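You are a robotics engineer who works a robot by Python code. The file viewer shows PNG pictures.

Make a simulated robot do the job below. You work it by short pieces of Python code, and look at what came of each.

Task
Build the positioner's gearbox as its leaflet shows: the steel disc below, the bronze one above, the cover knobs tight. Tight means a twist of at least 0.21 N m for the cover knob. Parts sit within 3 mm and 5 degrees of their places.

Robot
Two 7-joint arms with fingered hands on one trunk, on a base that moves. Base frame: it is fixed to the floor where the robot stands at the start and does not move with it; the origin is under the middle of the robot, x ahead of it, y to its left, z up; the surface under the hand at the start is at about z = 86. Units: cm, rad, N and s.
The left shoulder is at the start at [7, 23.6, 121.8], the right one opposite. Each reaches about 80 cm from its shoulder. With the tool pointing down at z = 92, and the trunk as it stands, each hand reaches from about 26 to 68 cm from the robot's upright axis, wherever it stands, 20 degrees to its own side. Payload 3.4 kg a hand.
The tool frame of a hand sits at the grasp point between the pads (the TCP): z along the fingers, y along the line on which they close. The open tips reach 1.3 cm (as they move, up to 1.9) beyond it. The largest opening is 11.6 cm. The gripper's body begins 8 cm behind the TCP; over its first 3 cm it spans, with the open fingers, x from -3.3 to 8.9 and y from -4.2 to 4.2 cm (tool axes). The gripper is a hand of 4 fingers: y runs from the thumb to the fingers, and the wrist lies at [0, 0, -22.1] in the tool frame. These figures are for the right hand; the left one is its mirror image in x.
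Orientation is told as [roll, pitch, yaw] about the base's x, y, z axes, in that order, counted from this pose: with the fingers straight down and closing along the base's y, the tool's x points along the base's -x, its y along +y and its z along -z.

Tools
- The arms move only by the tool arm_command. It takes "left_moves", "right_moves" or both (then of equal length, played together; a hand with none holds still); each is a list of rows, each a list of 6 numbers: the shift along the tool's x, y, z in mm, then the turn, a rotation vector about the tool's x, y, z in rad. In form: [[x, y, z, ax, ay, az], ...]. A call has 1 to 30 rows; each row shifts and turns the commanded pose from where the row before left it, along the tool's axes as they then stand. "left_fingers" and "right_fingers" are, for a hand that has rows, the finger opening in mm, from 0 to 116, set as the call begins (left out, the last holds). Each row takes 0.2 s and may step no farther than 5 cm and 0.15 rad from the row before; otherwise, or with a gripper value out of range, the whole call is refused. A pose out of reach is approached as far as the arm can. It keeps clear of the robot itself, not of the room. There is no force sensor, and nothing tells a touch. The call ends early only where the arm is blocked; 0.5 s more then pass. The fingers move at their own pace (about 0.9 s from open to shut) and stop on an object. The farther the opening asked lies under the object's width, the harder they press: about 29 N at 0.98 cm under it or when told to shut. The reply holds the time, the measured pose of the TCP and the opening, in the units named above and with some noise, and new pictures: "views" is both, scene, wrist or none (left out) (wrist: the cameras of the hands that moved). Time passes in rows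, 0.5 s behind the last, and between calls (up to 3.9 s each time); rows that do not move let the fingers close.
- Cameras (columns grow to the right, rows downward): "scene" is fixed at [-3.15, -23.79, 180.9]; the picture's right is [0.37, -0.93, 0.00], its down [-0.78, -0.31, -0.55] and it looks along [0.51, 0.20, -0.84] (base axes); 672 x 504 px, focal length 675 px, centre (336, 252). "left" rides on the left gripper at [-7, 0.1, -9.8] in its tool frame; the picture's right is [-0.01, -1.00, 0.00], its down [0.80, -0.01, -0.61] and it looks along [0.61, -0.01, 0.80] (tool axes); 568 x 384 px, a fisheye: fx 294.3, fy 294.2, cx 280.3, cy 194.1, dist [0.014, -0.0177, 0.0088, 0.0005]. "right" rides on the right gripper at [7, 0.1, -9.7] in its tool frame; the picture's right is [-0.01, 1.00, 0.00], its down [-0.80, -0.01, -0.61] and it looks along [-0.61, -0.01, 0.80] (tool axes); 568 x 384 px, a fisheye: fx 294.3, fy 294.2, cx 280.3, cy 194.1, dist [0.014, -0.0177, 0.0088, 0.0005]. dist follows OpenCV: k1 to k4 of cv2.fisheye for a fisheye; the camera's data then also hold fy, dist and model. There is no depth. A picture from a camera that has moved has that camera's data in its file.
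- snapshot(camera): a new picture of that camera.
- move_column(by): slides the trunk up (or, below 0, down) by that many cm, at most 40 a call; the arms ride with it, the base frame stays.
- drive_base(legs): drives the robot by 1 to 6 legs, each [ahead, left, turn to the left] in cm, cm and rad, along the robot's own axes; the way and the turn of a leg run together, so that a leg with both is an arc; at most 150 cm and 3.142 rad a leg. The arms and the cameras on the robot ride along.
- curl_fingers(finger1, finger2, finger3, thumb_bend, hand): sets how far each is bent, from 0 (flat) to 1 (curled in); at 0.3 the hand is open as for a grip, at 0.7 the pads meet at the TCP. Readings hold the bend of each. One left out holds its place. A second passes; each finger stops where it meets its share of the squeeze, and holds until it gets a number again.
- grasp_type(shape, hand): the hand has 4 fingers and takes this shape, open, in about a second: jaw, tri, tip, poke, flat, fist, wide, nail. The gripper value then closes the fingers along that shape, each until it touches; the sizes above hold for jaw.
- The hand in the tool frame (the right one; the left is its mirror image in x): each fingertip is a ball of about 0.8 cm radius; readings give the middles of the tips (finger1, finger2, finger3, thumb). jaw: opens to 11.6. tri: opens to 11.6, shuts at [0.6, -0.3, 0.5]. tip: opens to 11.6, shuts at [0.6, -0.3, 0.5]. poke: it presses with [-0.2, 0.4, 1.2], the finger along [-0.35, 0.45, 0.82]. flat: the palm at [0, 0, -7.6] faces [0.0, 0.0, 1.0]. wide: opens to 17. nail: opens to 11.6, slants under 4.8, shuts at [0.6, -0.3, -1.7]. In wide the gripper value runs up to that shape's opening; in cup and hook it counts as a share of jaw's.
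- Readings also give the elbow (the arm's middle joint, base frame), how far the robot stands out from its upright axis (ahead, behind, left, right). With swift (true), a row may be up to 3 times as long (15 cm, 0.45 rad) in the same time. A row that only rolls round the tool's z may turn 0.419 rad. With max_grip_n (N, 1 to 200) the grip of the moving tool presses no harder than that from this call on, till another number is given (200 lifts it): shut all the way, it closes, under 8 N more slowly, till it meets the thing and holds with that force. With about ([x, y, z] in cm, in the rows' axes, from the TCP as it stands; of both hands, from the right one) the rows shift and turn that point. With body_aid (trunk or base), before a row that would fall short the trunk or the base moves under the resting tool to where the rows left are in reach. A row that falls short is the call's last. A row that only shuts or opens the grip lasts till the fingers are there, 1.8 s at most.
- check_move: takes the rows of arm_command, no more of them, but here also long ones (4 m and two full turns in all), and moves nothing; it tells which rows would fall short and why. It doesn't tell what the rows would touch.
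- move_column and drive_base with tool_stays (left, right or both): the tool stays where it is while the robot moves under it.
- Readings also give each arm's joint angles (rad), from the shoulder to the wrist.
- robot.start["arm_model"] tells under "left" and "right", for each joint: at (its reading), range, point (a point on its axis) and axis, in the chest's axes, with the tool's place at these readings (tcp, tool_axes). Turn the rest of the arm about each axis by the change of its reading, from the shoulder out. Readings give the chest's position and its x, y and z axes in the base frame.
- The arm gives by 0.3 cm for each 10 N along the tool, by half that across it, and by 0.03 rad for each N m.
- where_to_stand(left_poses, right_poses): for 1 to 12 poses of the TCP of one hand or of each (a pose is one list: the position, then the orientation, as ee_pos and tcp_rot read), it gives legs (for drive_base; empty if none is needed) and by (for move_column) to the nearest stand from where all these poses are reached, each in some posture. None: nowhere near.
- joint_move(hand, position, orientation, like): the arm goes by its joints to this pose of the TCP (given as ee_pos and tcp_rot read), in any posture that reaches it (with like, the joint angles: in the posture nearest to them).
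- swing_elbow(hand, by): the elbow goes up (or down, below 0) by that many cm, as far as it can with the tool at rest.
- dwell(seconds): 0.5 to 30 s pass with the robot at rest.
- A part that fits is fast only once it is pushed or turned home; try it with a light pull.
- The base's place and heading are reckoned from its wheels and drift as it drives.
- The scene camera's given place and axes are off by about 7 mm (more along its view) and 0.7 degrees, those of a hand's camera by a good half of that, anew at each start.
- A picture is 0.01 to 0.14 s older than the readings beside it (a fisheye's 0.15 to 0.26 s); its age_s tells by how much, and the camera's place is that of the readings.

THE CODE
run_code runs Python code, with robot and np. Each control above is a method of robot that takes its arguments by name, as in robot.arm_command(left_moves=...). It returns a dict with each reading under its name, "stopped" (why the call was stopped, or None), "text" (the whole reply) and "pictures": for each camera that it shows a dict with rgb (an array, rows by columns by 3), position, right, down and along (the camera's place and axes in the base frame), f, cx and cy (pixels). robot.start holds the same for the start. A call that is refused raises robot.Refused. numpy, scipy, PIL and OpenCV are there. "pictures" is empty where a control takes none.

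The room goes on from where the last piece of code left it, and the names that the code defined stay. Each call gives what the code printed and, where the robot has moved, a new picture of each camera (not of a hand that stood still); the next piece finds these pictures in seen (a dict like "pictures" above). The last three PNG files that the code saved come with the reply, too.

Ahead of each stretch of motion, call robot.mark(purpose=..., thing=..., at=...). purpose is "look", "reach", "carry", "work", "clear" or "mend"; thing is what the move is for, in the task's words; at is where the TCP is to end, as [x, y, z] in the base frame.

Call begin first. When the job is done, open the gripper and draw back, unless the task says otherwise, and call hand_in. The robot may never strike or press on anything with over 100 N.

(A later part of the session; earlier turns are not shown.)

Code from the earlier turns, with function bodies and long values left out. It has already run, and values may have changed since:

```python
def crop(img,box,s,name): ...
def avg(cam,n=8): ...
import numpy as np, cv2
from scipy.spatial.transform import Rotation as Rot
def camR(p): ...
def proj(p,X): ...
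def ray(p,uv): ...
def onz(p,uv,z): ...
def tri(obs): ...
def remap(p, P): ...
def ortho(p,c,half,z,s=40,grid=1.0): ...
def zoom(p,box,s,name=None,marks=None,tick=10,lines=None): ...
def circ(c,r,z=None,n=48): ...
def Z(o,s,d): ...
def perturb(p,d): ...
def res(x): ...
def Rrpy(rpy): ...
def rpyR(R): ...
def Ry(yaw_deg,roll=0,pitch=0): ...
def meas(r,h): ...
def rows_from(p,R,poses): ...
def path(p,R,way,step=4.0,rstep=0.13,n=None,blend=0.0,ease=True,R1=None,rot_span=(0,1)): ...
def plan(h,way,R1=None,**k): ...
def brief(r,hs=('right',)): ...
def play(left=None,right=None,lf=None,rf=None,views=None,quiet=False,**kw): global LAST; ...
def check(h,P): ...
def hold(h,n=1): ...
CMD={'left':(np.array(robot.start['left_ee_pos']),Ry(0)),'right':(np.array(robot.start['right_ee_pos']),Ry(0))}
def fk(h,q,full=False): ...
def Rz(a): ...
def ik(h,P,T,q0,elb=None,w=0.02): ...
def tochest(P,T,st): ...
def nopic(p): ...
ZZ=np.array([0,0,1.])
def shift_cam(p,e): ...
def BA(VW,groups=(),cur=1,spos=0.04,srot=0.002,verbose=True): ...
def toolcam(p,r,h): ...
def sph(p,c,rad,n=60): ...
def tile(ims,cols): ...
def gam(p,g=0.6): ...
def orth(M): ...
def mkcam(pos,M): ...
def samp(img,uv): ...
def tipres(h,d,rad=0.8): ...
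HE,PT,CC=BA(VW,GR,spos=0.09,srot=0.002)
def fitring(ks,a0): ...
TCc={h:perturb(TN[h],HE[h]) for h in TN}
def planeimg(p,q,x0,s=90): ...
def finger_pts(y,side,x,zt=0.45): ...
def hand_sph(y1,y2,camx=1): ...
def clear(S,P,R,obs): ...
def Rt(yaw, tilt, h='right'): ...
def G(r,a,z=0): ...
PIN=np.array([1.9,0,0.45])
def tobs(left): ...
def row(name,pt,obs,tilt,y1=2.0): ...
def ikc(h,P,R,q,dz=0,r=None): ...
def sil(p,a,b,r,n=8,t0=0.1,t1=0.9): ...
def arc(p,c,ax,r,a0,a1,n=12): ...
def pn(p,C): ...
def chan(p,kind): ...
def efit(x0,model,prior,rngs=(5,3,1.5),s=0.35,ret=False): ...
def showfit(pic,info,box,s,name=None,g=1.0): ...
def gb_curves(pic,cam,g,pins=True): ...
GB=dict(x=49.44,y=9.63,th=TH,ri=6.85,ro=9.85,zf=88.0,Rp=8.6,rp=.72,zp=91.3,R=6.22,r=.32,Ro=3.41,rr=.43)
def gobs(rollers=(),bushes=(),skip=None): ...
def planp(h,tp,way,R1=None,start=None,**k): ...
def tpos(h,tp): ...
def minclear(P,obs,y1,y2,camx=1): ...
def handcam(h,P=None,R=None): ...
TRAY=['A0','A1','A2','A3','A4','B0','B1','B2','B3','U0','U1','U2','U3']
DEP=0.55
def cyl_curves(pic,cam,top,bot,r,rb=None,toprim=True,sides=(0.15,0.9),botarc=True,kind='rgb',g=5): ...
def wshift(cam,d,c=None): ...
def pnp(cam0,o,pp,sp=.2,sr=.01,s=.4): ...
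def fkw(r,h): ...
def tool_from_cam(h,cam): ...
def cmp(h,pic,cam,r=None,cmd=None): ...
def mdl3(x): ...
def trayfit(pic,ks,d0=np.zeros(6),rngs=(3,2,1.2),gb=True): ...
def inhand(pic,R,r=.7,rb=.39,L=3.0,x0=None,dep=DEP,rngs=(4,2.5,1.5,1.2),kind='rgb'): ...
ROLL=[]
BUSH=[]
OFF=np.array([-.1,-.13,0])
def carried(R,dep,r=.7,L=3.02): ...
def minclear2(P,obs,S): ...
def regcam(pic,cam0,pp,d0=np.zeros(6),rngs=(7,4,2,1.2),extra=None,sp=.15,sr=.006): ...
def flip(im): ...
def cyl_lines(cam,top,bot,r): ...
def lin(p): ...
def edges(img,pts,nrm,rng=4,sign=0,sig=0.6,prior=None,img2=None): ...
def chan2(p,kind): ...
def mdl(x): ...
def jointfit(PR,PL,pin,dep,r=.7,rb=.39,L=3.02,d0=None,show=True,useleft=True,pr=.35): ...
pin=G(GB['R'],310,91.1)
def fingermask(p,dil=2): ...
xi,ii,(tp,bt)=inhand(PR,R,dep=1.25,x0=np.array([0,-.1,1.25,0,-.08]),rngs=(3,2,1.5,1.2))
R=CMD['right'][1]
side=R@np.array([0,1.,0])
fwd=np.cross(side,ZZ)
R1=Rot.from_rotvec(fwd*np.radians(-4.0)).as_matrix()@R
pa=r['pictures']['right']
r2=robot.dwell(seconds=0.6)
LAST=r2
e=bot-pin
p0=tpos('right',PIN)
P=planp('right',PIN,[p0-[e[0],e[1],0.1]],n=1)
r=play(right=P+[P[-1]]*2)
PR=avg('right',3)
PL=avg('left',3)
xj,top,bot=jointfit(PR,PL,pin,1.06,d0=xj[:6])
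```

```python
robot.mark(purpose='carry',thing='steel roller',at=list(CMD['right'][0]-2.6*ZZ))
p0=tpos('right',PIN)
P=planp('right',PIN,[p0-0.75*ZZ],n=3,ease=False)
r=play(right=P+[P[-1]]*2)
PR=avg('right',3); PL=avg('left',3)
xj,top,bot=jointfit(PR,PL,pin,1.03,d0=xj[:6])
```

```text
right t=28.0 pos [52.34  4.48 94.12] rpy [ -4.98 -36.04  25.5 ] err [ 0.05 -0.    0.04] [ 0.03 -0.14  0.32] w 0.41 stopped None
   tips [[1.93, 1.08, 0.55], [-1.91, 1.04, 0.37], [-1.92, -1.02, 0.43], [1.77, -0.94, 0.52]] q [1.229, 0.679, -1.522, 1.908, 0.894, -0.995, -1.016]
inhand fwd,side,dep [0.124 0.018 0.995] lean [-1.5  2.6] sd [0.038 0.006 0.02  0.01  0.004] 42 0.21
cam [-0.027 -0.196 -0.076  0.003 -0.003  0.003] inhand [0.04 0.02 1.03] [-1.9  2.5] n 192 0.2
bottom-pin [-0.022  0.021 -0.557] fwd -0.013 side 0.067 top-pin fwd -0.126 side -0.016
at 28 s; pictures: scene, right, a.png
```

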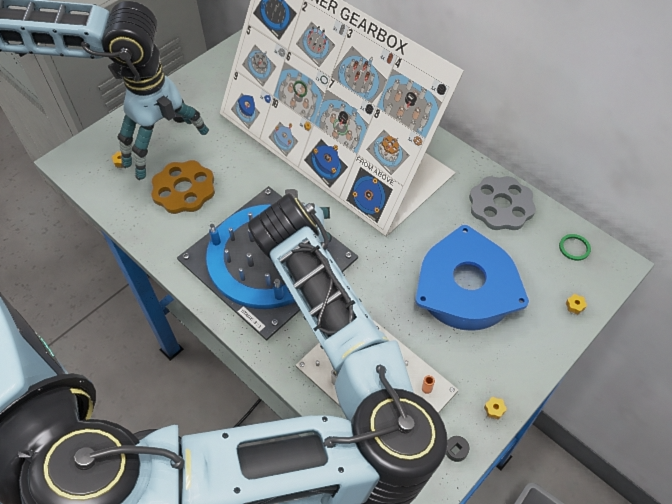

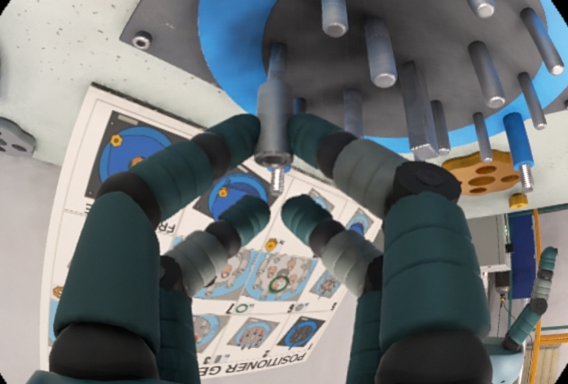

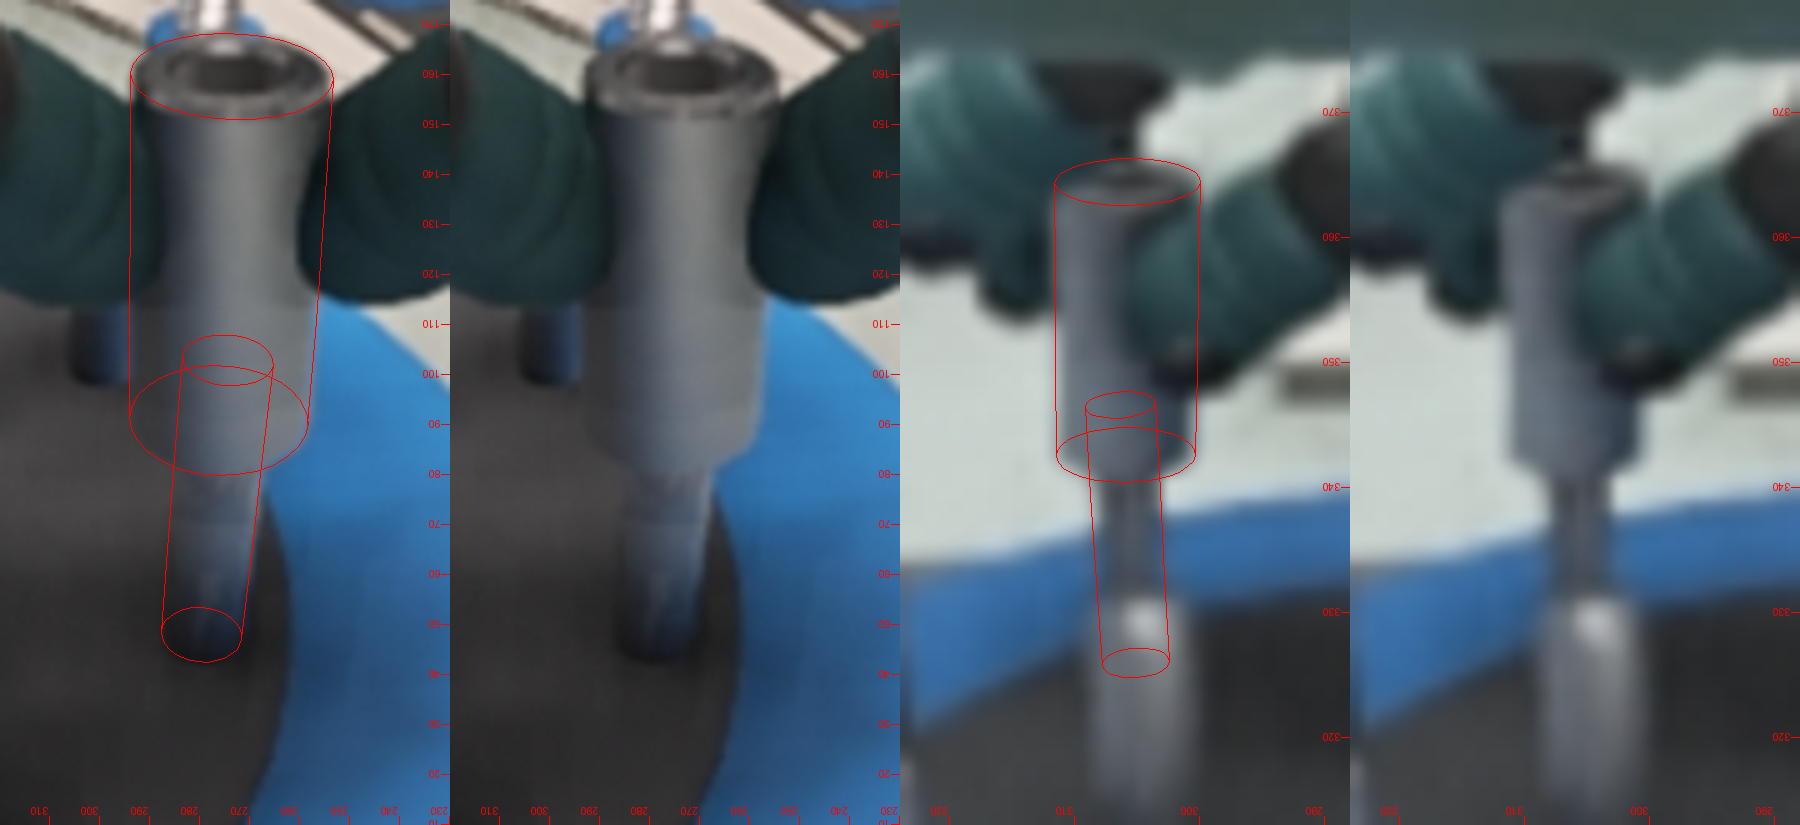

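```python
p0=tpos('right',PIN); p1=p0-2.0*ZZ+[0.04,0,0]
P=planp('right',PIN,[p1],n=4)
print('clear',minclear([(P[-1][0]+xj[:3],P[-1][1])],gobs(skip=('P',8)),1.9,1.9))
r=play(right=P+[P[-1]],views='wrist'); pa=r['pictures']['right']
robot.mark(purpose='clear',thing='steel roller',at=list(CMD['right'][0]+3*ZZ))
r=play(right=hold('right',1),rf=22,views='wrist'); pb=r['pictures']['right']
PL=avg('left',2)
tile([flip(zoom(p,(200,40,350,200),5)) for p in(pa,pb)],2).save('a.png')
flip(zoom(PL,(255,300,355,375),10)).save('b.png')
```

```text
clear -0.3
right t=29.4 pos [52.28  4.46 92.07] rpy [ -4.98 -36.04  25.5 ] err [-0.05 -0.02 -0.01] [ 0.03 -0.14  0.32] w 0.38 stopped None
   tips [[1.93, 1.08, 0.55], [-1.91, 1.04, 0.37], [-1.92, -1.02, 0.43], [1.77, -1.11, 0.54]] q [1.192, 0.67, -1.539, 1.88, 0.85, -0.96, -1.012]
right t=30.6 pos [52.48  4.33 92.03] rpy [ -4.98 -36.04  25.5 ] err [ 0.15 -0.15 -0.05] [ 0.03 -0.14  0.32] w 2.33 stopped None
   tips [[1.97, 1.89, 0.53], [-1.98, 1.92, 0.47], [-1.87, -1.78, 0.4], [1.8, -1.91, 0.35]] q [1.194, 0.668, -1.539, 1.878, 0.853, -0.958, -1.014]
at 31 s; pictures: scene, right, a.png, b.png
```

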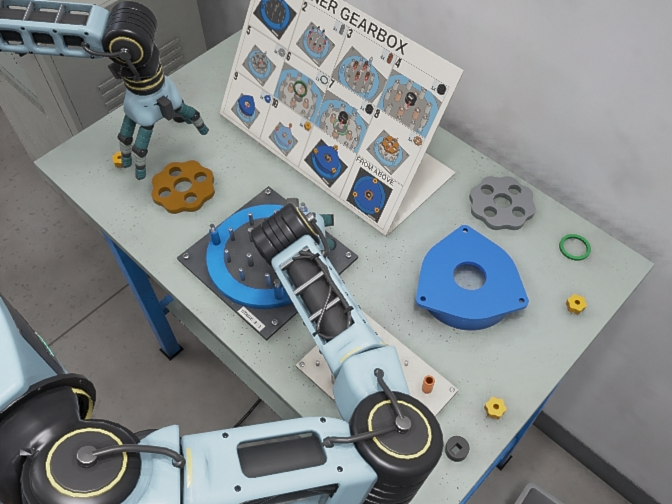

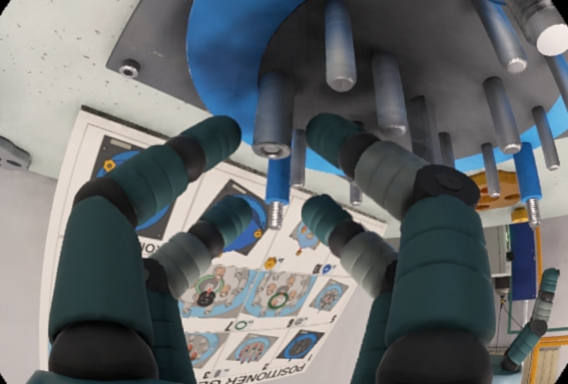

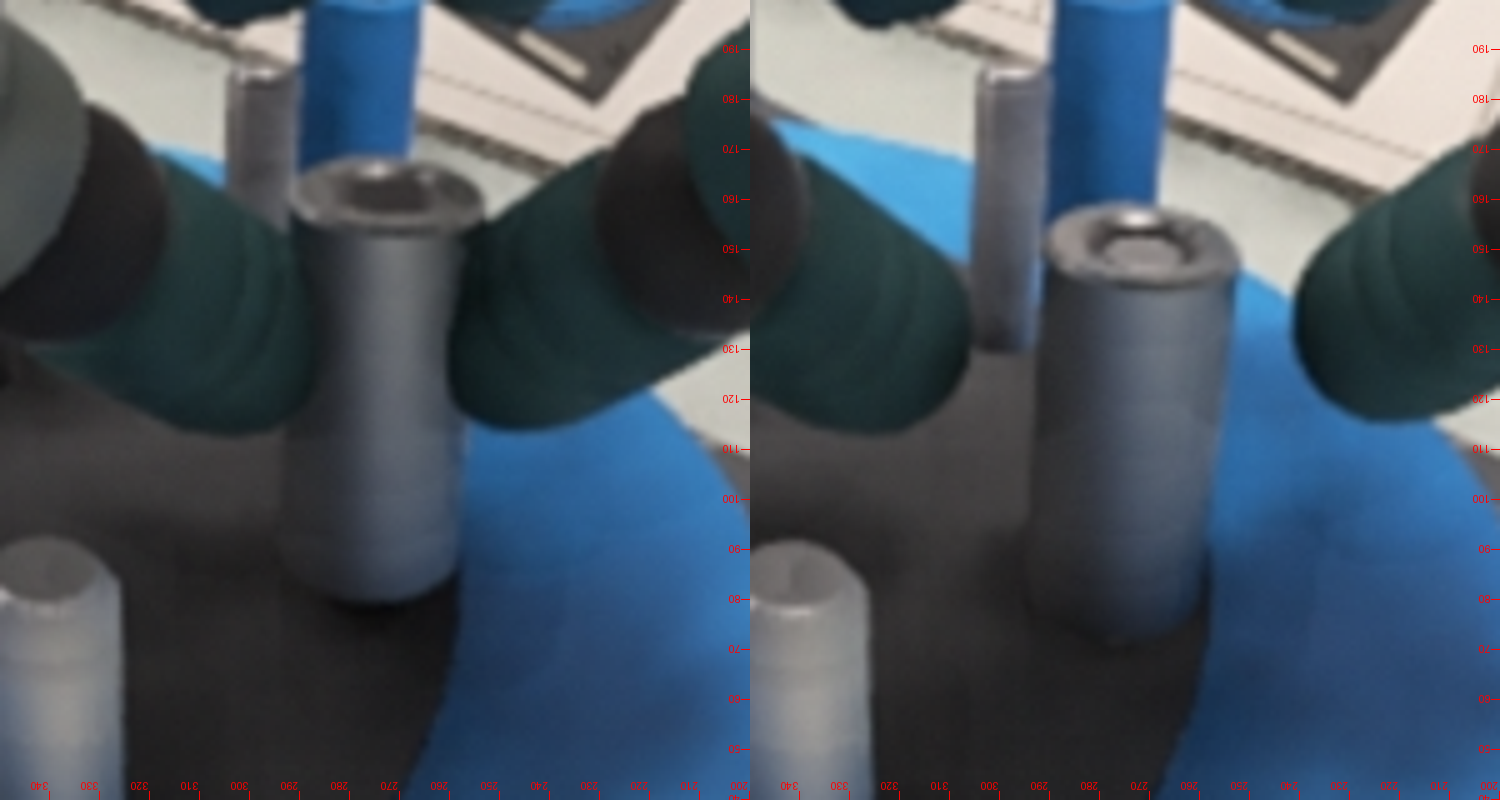

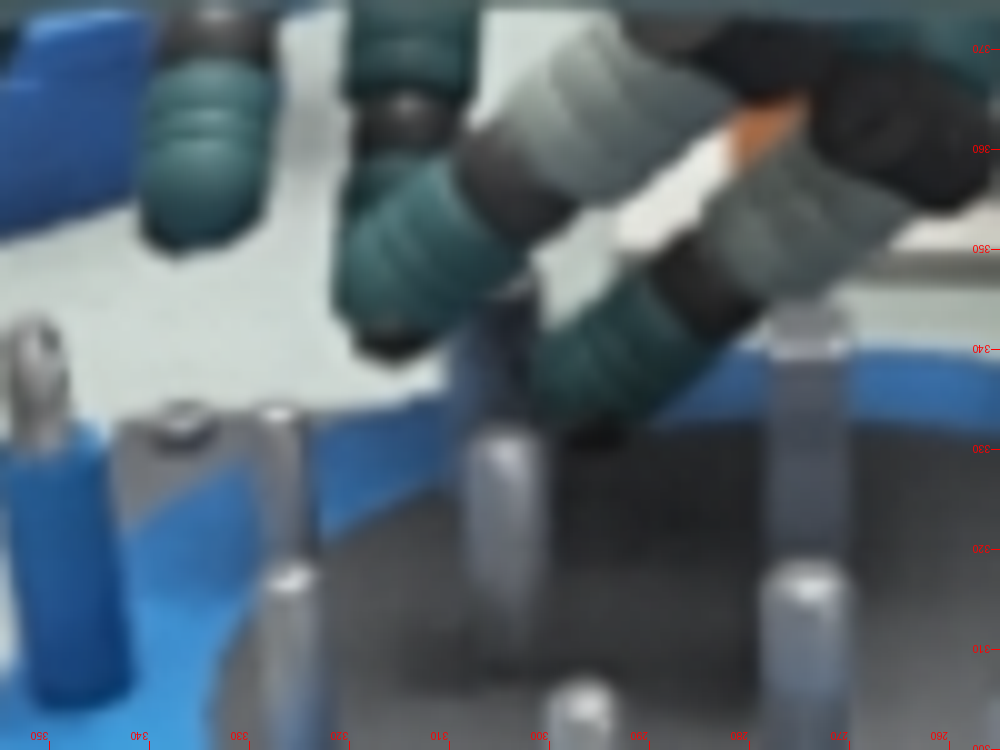

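```python
ROLL.append(8)
src9=r'''
def gradim(pic,sig=1.0):
    f=np.log(np.asarray(pic.get('rgbf',pic['rgb']),np.float32)+25); f=cv2.GaussianBlur(f,(0,0),sig)
    gx=cv2.Sobel(f,cv2.CV_32F,1,0,scale=1/8); gy=cv2.Sobel(f,cv2.CV_32F,0,1,scale=1/8)
    m=~fingermask(pic,3) if pic.get('model') else np.ones(f.shape[:2],bool)
    return gx*m[...,None],gy*m[...,None]
def score(G_,cam,M,D,cap=.06):
    X=np.concatenate([m[2] for m in M]); N=np.concatenate([pn(m[1],m[2])[1] for m in M]); h,w=G_[0].shape[:2]
    uv=proj(cam,X[None]+D[:,None]); i=np.clip(uv[...,1].astype(int),0,h-1); j=np.clip(uv[...,0].astype(int),0,w-1)
    ok=(uv[...,0]>2)&(uv[...,0]<w-2)&(uv[...,1]>2)&(uv[...,1]<h-2)
    g=np.linalg.norm(G_[0][i,j]*N[None,:,0,None]+G_[1][i,j]*N[None,:,1,None],axis=-1)
    return (np.minimum(g,cap)*ok).sum(1)
def coarse(pic,cam,M,c=np.zeros(3),half=.36,step=.06):
    g=np.arange(-half,half+1e-6,step); D=np.stack(np.meshgrid(g,g,g,indexing='ij'),-1).reshape(-1,3)
    s=score(gradim(pic),cam,M,-(D+c)); s=s/s.max()-.25*(D**2).sum(1); return D[s.argmax()]+c
def trayfit(pic,ks,show=None,gb=True):
    cam0=handcam('right'); pp=tpos('right',PIN)
    ks=[k for k in ks if np.linalg.norm(PT[k][:2]-pp[:2])<9 and np.linalg.norm(PT[k]-cam0['position'])>6]
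    def m(x):
        cam=wshift(cam0,x[:6],pp); M=[]
        for k in ks: M+=cyl_curves(pic,cam,PT[k],PT[k]-3.02*ZZ,*((.7,.39) if k[0]!='U' else (.78,.486)))
        return M+(gb_curves(pic,cam,dict(GB,rollers=ROLL,bushes=BUSH),pins=False)[:3] if gb else [])
    d=np.r_[coarse(pic,cam0,m(np.zeros(6)),OFF),0,0,0]
    x,info=efit(d,m,lambda x:np.r_[(x[:3]-OFF)/.15,x[3:6]/.005],rngs=(3,2,1.5,1.2)); print('trayfit',d[:3].round(2),x.round(3),info['n'],round(info['med'],2))
    if show: flip(showfit(pic,info,(90,0,470,260),3.5)).save(show)
    return x,info,wshift(cam0,x,pp)
def regcam(pic,cam0,pp,d0=np.zeros(6),rngs=(3,2,2,1.2),extra=None,sp=.15,sr=.005,co=True):
    g=dict(GB,rollers=ROLL,bushes=BUSH); x=np.array(d0,float)
    if co and pic['position'] is not None and sp>.1: x[:3]=coarse(pic,cam0,gb_curves(pic,cam0,g),d0[:3])
    pr=lambda x:np.r_[(x[:3]-d0[:3])/sp,(x[3:6]-d0[3:6])/sr]
    x,_=efit(x,lambda x:gb_curves(pic,wshift(cam0,x,pp),g,pins=False)[:3],lambda x:pr(x)*2,rngs=rngs[:2])
    x,info=efit(x,lambda x:gb_curves(pic,wshift(cam0,x,pp),g)+(extra(pic,wshift(cam0,x,pp)) if extra else []),pr,rngs=rngs[2:])
    return x,info,wshift(cam0,x,pp)
def inhand(pic,R,r=.7,rb=.39,L=3.02,x0=None,dep=DEP,rngs=(3,2,1.5,1.2),kind='rgb',quiet=True):
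    up=R.T@ZZ; ey=np.array([0,1.,0]); ef=np.cross(ey,up); ef*=-np.sign(ef[0]); q=TCc['right']
    def geo(x):
        ax=up+x[3]*ef+x[4]*ey; ax/=np.linalg.norm(ax); top=PIN+x[0]*ef+x[1]*ey+ax*x[2]; return top,top-ax*L
    def m(x):
        top,bot=geo(x); return cyl_curves(pic,q,top,bot,r,rb,sides=(.08,.6),kind=kind)
    if x0 is None:
        G_=gradim(pic); best=(-1,None)
        a,b=np.meshgrid(np.arange(-.25,.26,.04),np.arange(-.45,.66,.04)); a=a.ravel(); b=b.ravel()
        for lf in(-.1,-.05,0,.05,.1):
            for ls in np.arange(-.1,.11,.025):
                s=score(G_,q,m([0,0,dep,lf,ls]),a[:,None]*ey+b[:,None]*up)*(1-.1*b*b-3*lf*lf-2*ls*ls); k=s.argmax()
                if s[k]>best[0]: best=(s[k],np.array([0,a[k],dep+b[k],lf,ls]))
        x0=best[1]
    x,info=efit(x0,m,lambda x:np.r_[x[0]/.1,x[1]/.15,(x[2]-dep)/.3,x[3:]/.05],rngs=rngs)
    if not quiet: print('inhand fwd,side,dep',x[:3].round(3),'lean',np.degrees(x[3:]).round(1),'sd',info['sd'].round(3),info['n'],round(info['med'],2))
    return x,info,geo(x)
def smooth(h,tp,way,R1=None,start=None,vmax=3.8,rmax=.125,blend=3.,rot_span=(0,1),tail=1.0):
    """a flowing path with soft start and a soft stop"""
    p,R=start or CMD[h]; N=400
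    Dn=[(p+R@tp,R)]+path(p+R@tp,R,way,R1=R1,n=N,ease=False,blend=blend,rot_span=rot_span)
    n=2
    while True:
        t=(np.arange(n)+.5)/n; w=np.minimum(1,np.minimum((np.arange(n)+1)/2.5,((n-np.arange(n))/(3.8*tail))**1.3)); s=np.r_[0,np.cumsum(w)/w.sum()]
        P=[Dn[int(round(k*N))] for k in s]; P=[(q-Q@tp,Q) for q,Q in P]
        ok=all(np.linalg.norm(b[0]-a[0])<=vmax and np.linalg.norm(Rot.from_matrix(b[1]@a[1].T).as_rotvec())<=rmax for a,b in zip(P,P[1:]))
        if ok: return P[1:]
        n+=1
def dense(h,P,k=4):
    out=[]; a=CMD[h]
    for b in P: out+=path(a[0],a[1],[b[0]],R1=b[1],n=k,ease=False); a=b
    return out
def allobs(skipT=None,skipG=None): return tobs([k for k in TRAY if k!=skipT])+gobs(ROLL,BUSH,skip=skipG)+[[55.55,-22.46,7.4,89.9]]
def reach_ok(h,P):
    t=check(h,P[:30]); ok=t.startswith('every row'); 
    if not ok: print(t)
    return ok
def goto_tray(k,yaw,tilt,opening=22):
    a=PT[k]; R=Rt(yaw,tilt); p0=tpos('right',PIN); g=a-DEP*ZZ-OFF; zt=max(94.3,p0[2]+1)
    P=smooth('right',PIN,[[*p0[:2],zt],[*g[:2],93.3],g],R,blend=1.8,rot_span=(.1,.82))
    D=[(q+OFF,Q) for q,Q in dense('right',P)]; y=.8+opening/20
    c=[clear(hand_sph(y,y),q,Q,allobs()) for q,Q in D]; print('rows',len(P),'clear start %.2f mid %.2f end %.2f'%(c[0],min(c[8:-8]),min(c[-8:])))
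    assert min(c[8:])>0.1 and reach_ok('right',P)
    robot.mark(purpose='reach',thing='steel roller' if k[0]!='U' else 'copper bush',at=list(P[-1][0]))
    r=play(right=P+[P[-1]]*2,rf=opening,quiet=True)
    pic=avg('right',2); x,info,cam=trayfit(pic,TRAY,'a.png'); e=tpos('right',PIN)+x[:3]-(a-DEP*ZZ); print('pinch error',e.round(2))
    return e
'''
exec(src9)
OFF=np.array([-.05,-.16,0])
e=goto_tray('A1',60,36)
```

```text
rows 10 clear start 0.08 mid 1.27 end 0.40
trayfit [ 0.01 -0.4   0.06] [ 0.048 -0.414 -0.006 -0.002  0.     0.004] 419 0.27
pinch error [ 0.1  -0.25 -0.01]
at 34 s; pictures: scene, right, a.png
```

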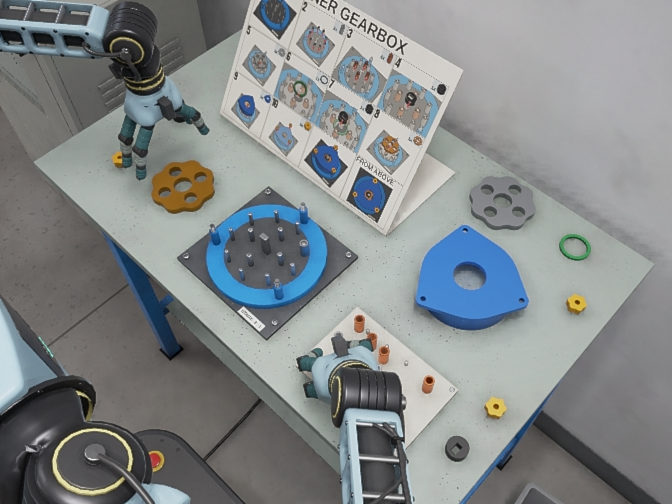

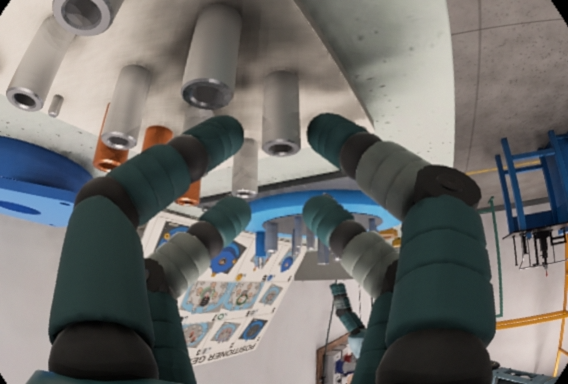

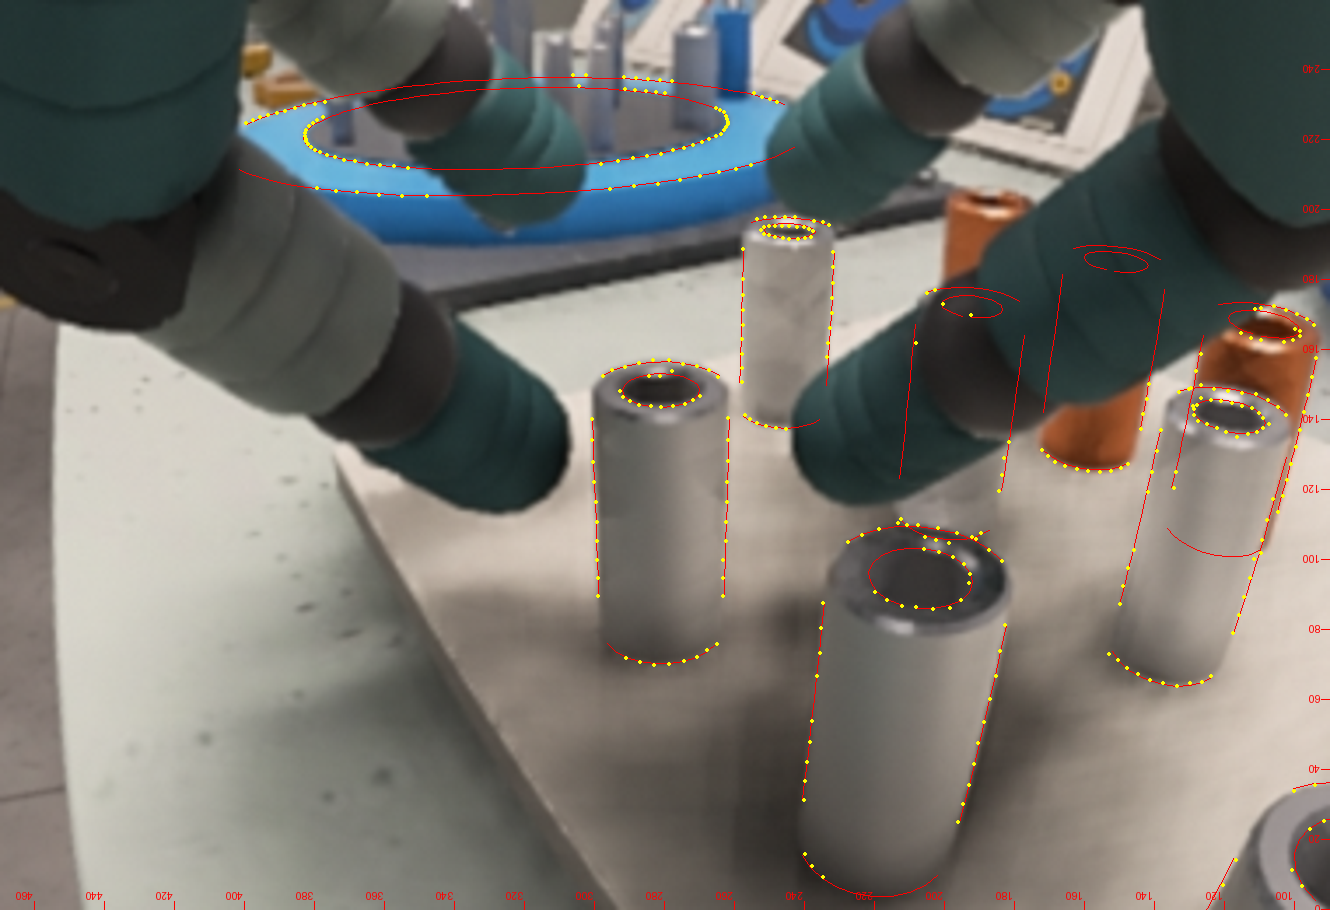

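```python
brief(LAST); print(LAST['chest position'],LAST['chest axes'][2])
for i in range(2):
    r=robot.dwell(seconds=0.5); LAST=r; brief(r); print(r['chest position'],r['chest axes'][2])
    pic=avg('right',1); x,info,cam=trayfit(pic,TRAY)
```

```text
right t=33.9 pos [34.2  -7.96 90.76] rpy [ -0.17 -36.1   37.47] err [ 0.08 -0.15 -0.04] [-0.05 -0.16  0.13] w 2.27 stopped None
   tips [[1.97, 1.89, 0.53], [-1.98, 1.92, 0.47], [-1.87, -1.78, 0.4], [1.8, -1.91, 0.35]] q [1.077, 1.494, -1.555, 2.244, 1.454, -0.644, -1.939]
[5.18, 26.29, 122.15] [-0.0181, -0.0068, 0.9998]
right t=34.4 pos [34.2  -7.96 90.75] rpy [ -0.11 -36.1   37.47] err [ 0.08 -0.15 -0.05] [-0.02 -0.13  0.16] w 2.27 stopped None
   tips [[1.97, 1.89, 0.53], [-1.98, 1.92, 0.47], [-1.87, -1.78, 0.4], [1.8, -1.91, 0.35]] q [1.077, 1.494, -1.555, 2.244, 1.456, -0.644, -1.939]
[5.19, 26.29, 122.15] [-0.018, -0.0068, 0.9998]
trayfit [-0.05 -0.22  0.  ] [-0.068 -0.23  -0.017 -0.002  0.     0.004] 429 0.27
right t=34.9 pos [34.2  -7.97 90.75] rpy [ -0.11 -36.1   37.47] err [ 0.08 -0.16 -0.05] [-0.02 -0.13  0.16] w 2.27 stopped None
   tips [[1.97, 1.89, 0.53], [-1.98, 1.92, 0.47], [-1.87, -1.78, 0.4], [1.8, -1.91, 0.35]] q [1.077, 1.494, -1.555, 2.244, 1.456, -0.644, -1.941]
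[5.19, 26.29, 122.15] [-0.0179, -0.0068, 0.9998]
trayfit [-0.05 -0.22  0.  ] [-0.072 -0.238 -0.017 -0.002  0.     0.004] 433 0.27
at 35 s; pictures: scene
```

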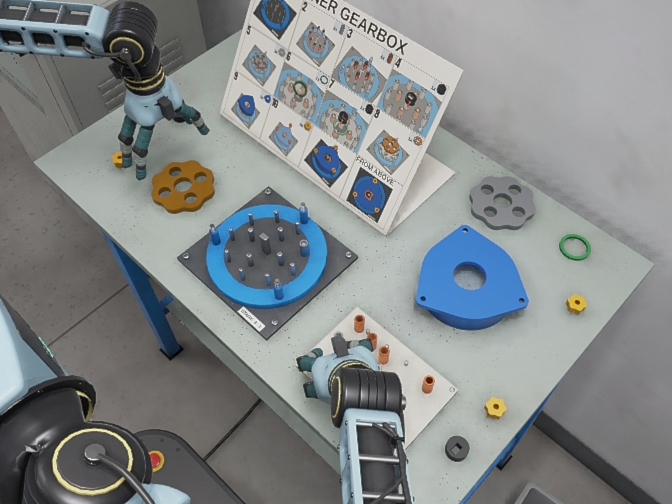

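```python
src10=r'''
def part(k): return dict(r=.7,rb=.39,L=3.02) if k[0]!='U' else dict(r=.78,rb=.486,L=3.02)
def pinof(s): return G(GB['R'],40*s[1]-10,91.1) if s[0]=='P' else G(GB['Ro'],90*s[1],91.1)
def thing(k): return 'steel roller' if k[0]!='U' else 'copper bush'
ST={}
def grasp(k,e,force=8):
    p0=tpos('right',PIN); e=np.array([e[0],e[1],0])
    if np.linalg.norm(e)>.05: play(right=planp('right',PIN,[p0-e],n=1),quiet=True)
    r=play(right=hold('right',1),rf=4,max_grip_n=force,quiet=True); print('grip',r['right_grip_width'],r['right_fingertips'])
    pic=avg('right',2); xi,ii,_=inhand(pic,CMD['right'][1],**part(k),quiet=False); flip(showfit(pic,ii,(215,50,335,180),5)).save('b.png')
    ST.update(k=k,dep=xi[2]); TRAY.remove(k)
def carry(slot,yaw,tilt,gap=.45):
    k=ST['k']; dep=ST['dep']; pin=pinof(slot); p0=tpos('right',PIN); hov=pin+(gap+3.02-dep)*ZZ-OFF
    S=np.r_[hand_sph(1.4,1.0),carried(CMD['right'][1],dep,part(k)['r'])]
    for zt in(94.6,95.3,96.0,96.6):
        P=planp('right',PIN,[p0+.5*ZZ],n=1)
        P+=smooth('right',PIN,[[*p0[:2],zt],[*hov[:2],zt],hov],Rt(yaw,tilt),start=P[-1],blend=2.5,rot_span=(.1,.9))
        D=[(q+OFF,Q) for q,Q in dense('right',P)]; c=[clear(S,q,Q,allobs(skipG=slot)) for q,Q in D]
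        if min(c[12:])>.6: break
    print('rows',len(P),'zt',zt,'clear start %.2f rest %.2f'%(min(c[:12]),min(c[12:]))); assert min(c[12:])>.3 and reach_ok('right',P)
    robot.mark(purpose='carry',thing=thing(k),at=list(P[-1][0]-3*ZZ))
    play(right=P+[P[-1]]*5,quiet=True); ST.update(slot=slot,pin=pin,x=np.r_[OFF,0,0,0])
    return look()
def look(n=3):
    PR=avg('right',n); PL=avg('left',n); k=ST['k']
    x,top,bot=jointfit(PR,PL,ST['pin'],ST['dep'],**part(k),d0=ST['x'][:6],pr=GB['r'] if k[0]!='U' else GB['rr'])
    ST.update(x=x,top=top,bot=bot,dep=x[8],PR=PR,PL=PL); return bot-ST['pin']
def centre(gap=.25):
    e=ST['bot']-ST['pin']; p0=tpos('right',PIN)
    P=planp('right',PIN,[p0-[e[0],e[1],max(e[2]-gap,0)]],n=1); play(right=P+[P[-1]]*3,quiet=True); return look()
def enter(depth=.45):
    e=ST['bot']-ST['pin']; p0=tpos('right',PIN); p1=p0-[e[0],e[1],0]; dep0=ST['dep']
    P=planp('right',PIN,[p1-.12*ZZ],n=1); P+=planp('right',PIN,[p1-(e[2]+depth)*ZZ],n=3,ease=False,start=P[-1])
    play(right=P+[P[-1]]*2,quiet=True); e=look(); ok=e[2]<-.25 and ST['dep']-dep0<.17; print('entered',ok); return ok
def seat(opening=21):
    k=ST['k']; slot=ST['slot']; p0=tpos('right',PIN); R=CMD['right'][1]; top=ST['top']; y=.8+opening/20
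    ax=ST['top']+(ST['bot']-ST['top'])*ST['dep']/3.02-ST['pin']; lat=np.array([ax[0],ax[1],0])*.7
    for above in np.arange(.25,1.3,.05):
        p1=p0-(top[2]-91.12-above)*ZZ-lat; c=clear(hand_sph(y,y),p1-R@PIN+ST['x'][:3],R,gobs(ROLL,BUSH,skip=slot))
        if c>.15: break
    print('release %.2f above the seat, clear %.2f'%(above,c)); assert c>.1
    P=planp('right',PIN,[p1],n=4); r=play(right=P,quiet=True)
    robot.mark(purpose='clear',thing=thing(k),at=list(CMD['right'][0]+3*ZZ))
    r=play(right=hold('right',1),rf=opening,views='wrist',quiet=True); pic=r['pictures']['right']
    (ROLL if slot[0]=='P' else BUSH).append(slot[1])
    x,info,cam=regcam(pic,handcam('right'),tpos('right',PIN),ST['x'][:6]); pin=ST['pin']
    flip(zoom(pic,(200,40,350,200),4.5,lines=cyl_lines(cam,pin,pin-3*ZZ,part(k)['r'])[2:3])).save('c.png')
'''
exec(src10)
src9=src9.replace("play(right=P+[P[-1]]*2,rf=opening","play(right=P+[P[-1]]*4,rf=opening"); exec(src9)
OFF=np.array([-.05,-.19,-.03])
e=tpos('right',PIN)+x[:3]-(PT['A1']-DEP*ZZ); print(e)
grasp('A1',e)
e=carry(('P',7),40,36)
```

```text
[-0.02151454 -0.07815205 -0.0169266 ]
grip 1.07 [[1.87, 1.17, 0.44], [-1.84, 0.45, 0.19], [-1.86, -0.68, 0.17], [1.83, -1.32, 0.45]]
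inhand fwd,side,dep [-0.005 -0.025  0.56 ] lean [-0.1 -0.6] sd [0.031 0.005 0.016 0.007 0.004] 56 0.2
rows 10 zt 94.6 clear start 1.02 rest 1.64
cam [-0.086 -0.034 -0.144  0.003  0.001  0.006] inhand [-0.04 -0.02  0.57] [-0.8  0.3] n 229 0.2
bottom-pin [-0.034  0.135  0.348] fwd 0.008 side 0.139 top-pin fwd -0.038 side 0.145
at 41 s; pictures: scene, right, b.png, a.png
```

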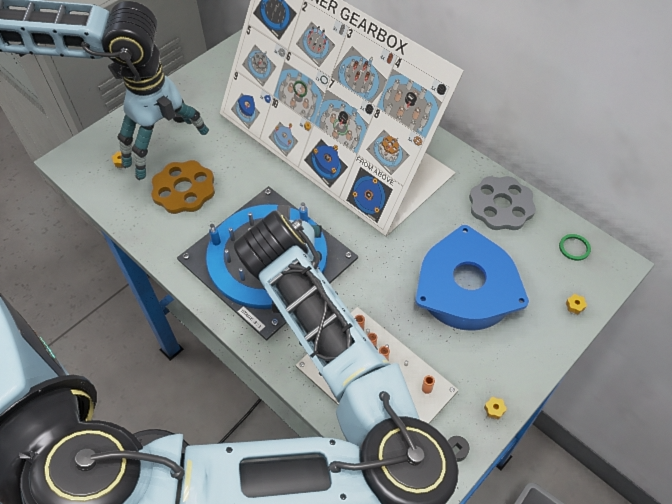

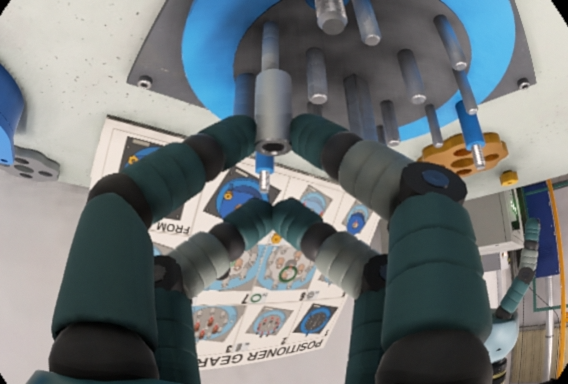

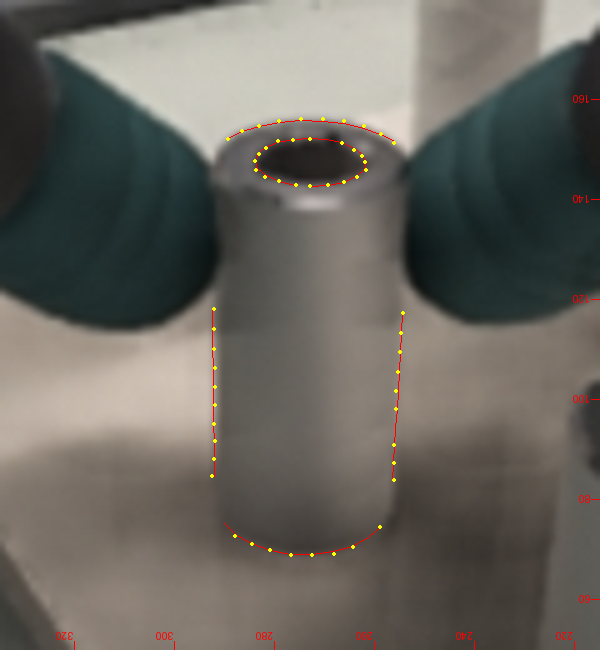

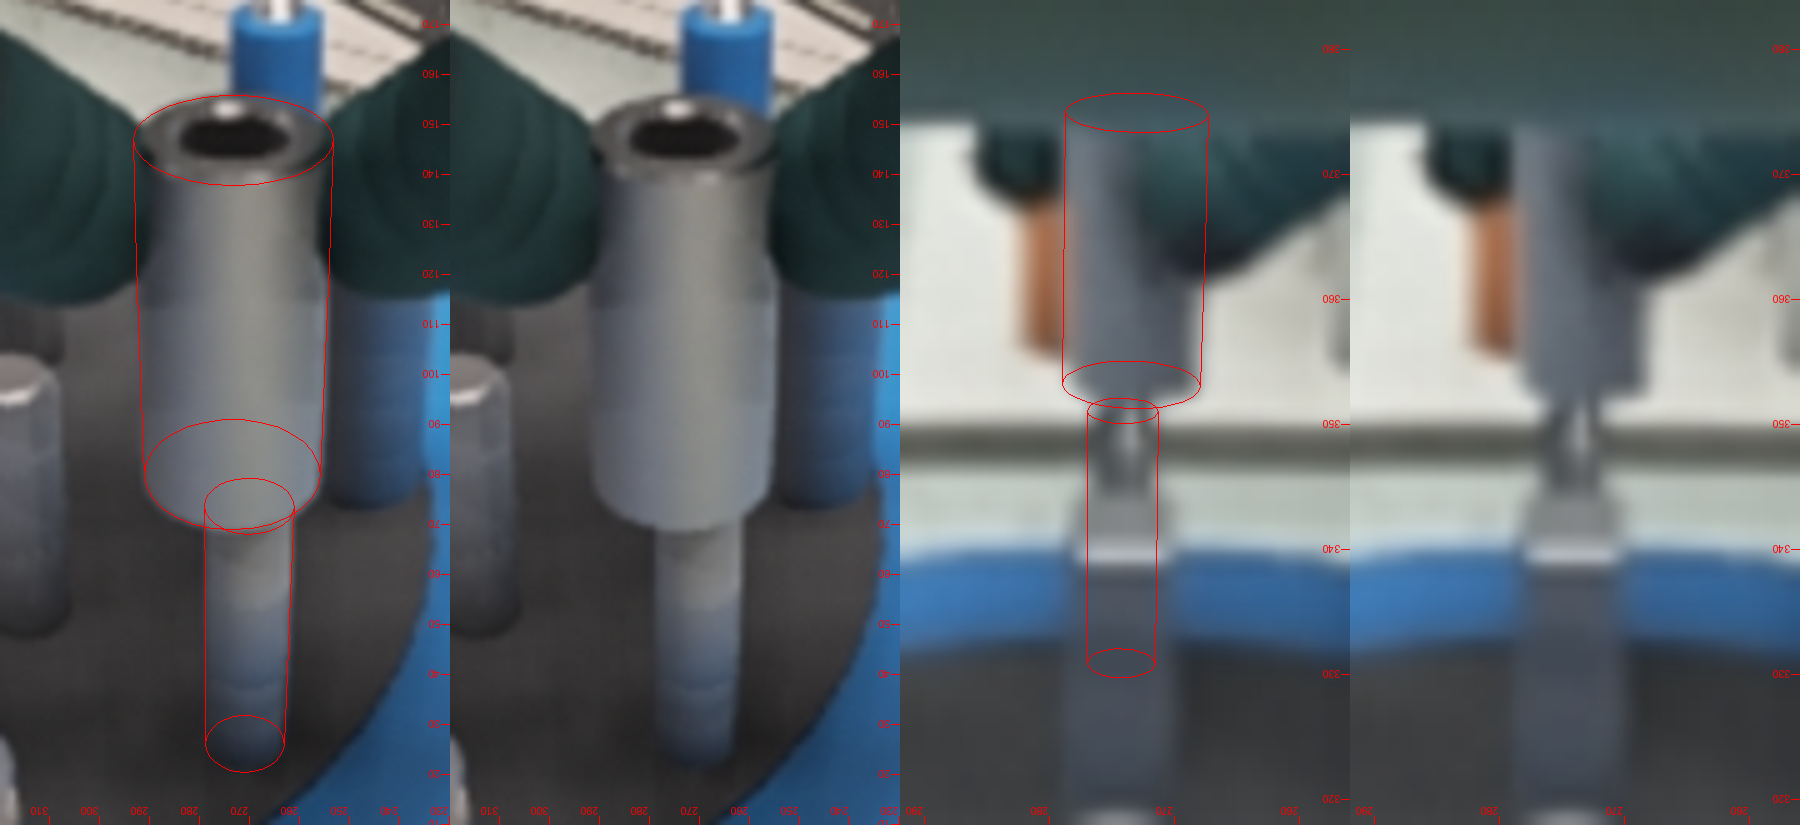

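```python
e=centre()
if np.hypot(*e[:2])<.05: ok=enter()
```

```text
cam [-0.088 -0.206 -0.096  0.002 -0.001  0.006] inhand [-0.05 -0.02  0.58] [-0.8  0.2] n 224 0.19
bottom-pin [-0.007 -0.176  0.303] fwd -0.059 side -0.166 top-pin fwd -0.108 side -0.160
at 41 s; pictures: scene, a.png
```

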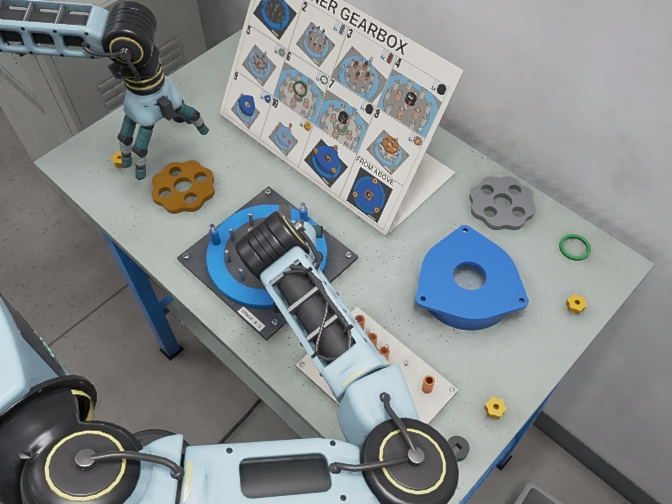

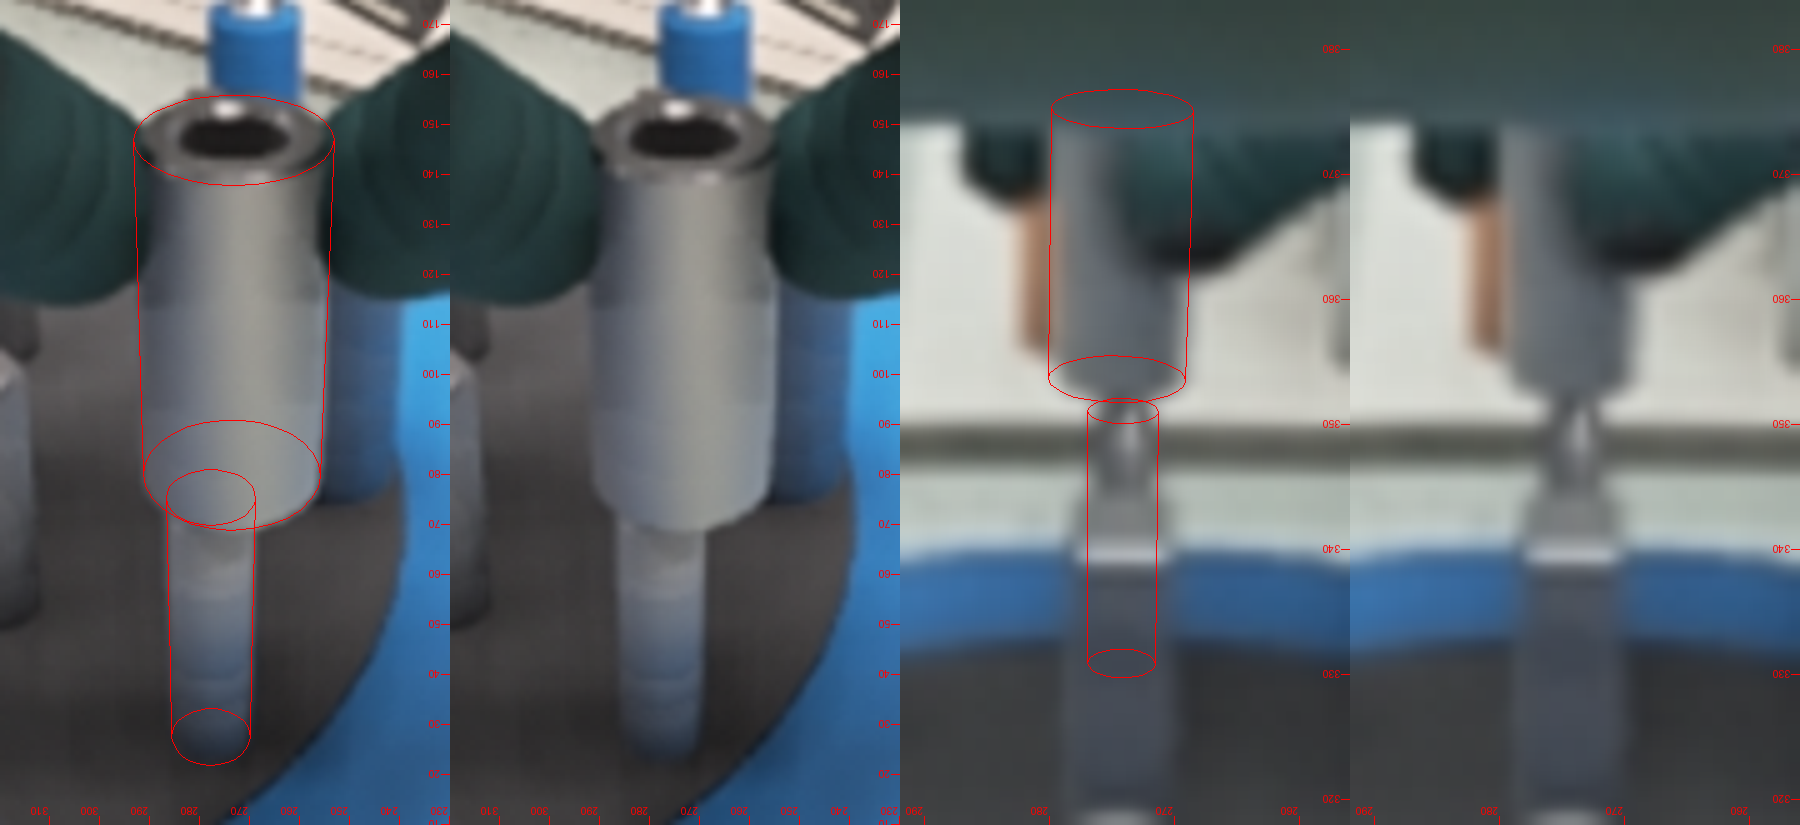

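```python
src10=src10.replace("play(right=P+[P[-1]]*5,quiet=True); ST.update","play(right=P+[P[-1]]*1,quiet=True); rest(); ST.update").replace("ST={}\n","def rest():\n    global LAST\n    LAST=robot.dwell(seconds=0.5)\n")
src10=src10.replace("play(right=P+[P[-1]]*3,quiet=True); return look()","play(right=P,quiet=True); rest(); return look()")
src9=src9.replace("play(right=P+[P[-1]]*4,rf=opening,quiet=True)","play(right=P+[P[-1]]*1,rf=opening,quiet=True); rest()"); exec(src9); exec(src10)
e=centre()
if np.hypot(*e[:2])<.05: ok=enter()
```

```text
cam [-0.087 -0.183 -0.073  0.002 -0.002  0.005] inhand [-0.08 -0.02  0.59] [-1.2  0.3] n 237 0.2
bottom-pin [-0.012  0.017  0.292] fwd -0.006 side 0.020 top-pin fwd -0.079 side 0.032
cam [-0.007 -0.175 -0.103  0.004 -0.002  0.006] inhand [-0.06 -0.02  0.58] [-0.5  0.2] n 236 0.19
bottom-pin [ 0.072  0.012 -0.495] fwd 0.073 side -0.010 top-pin fwd 0.036 side -0.006
entered True
at 44 s; pictures: scene, right, a.png
```

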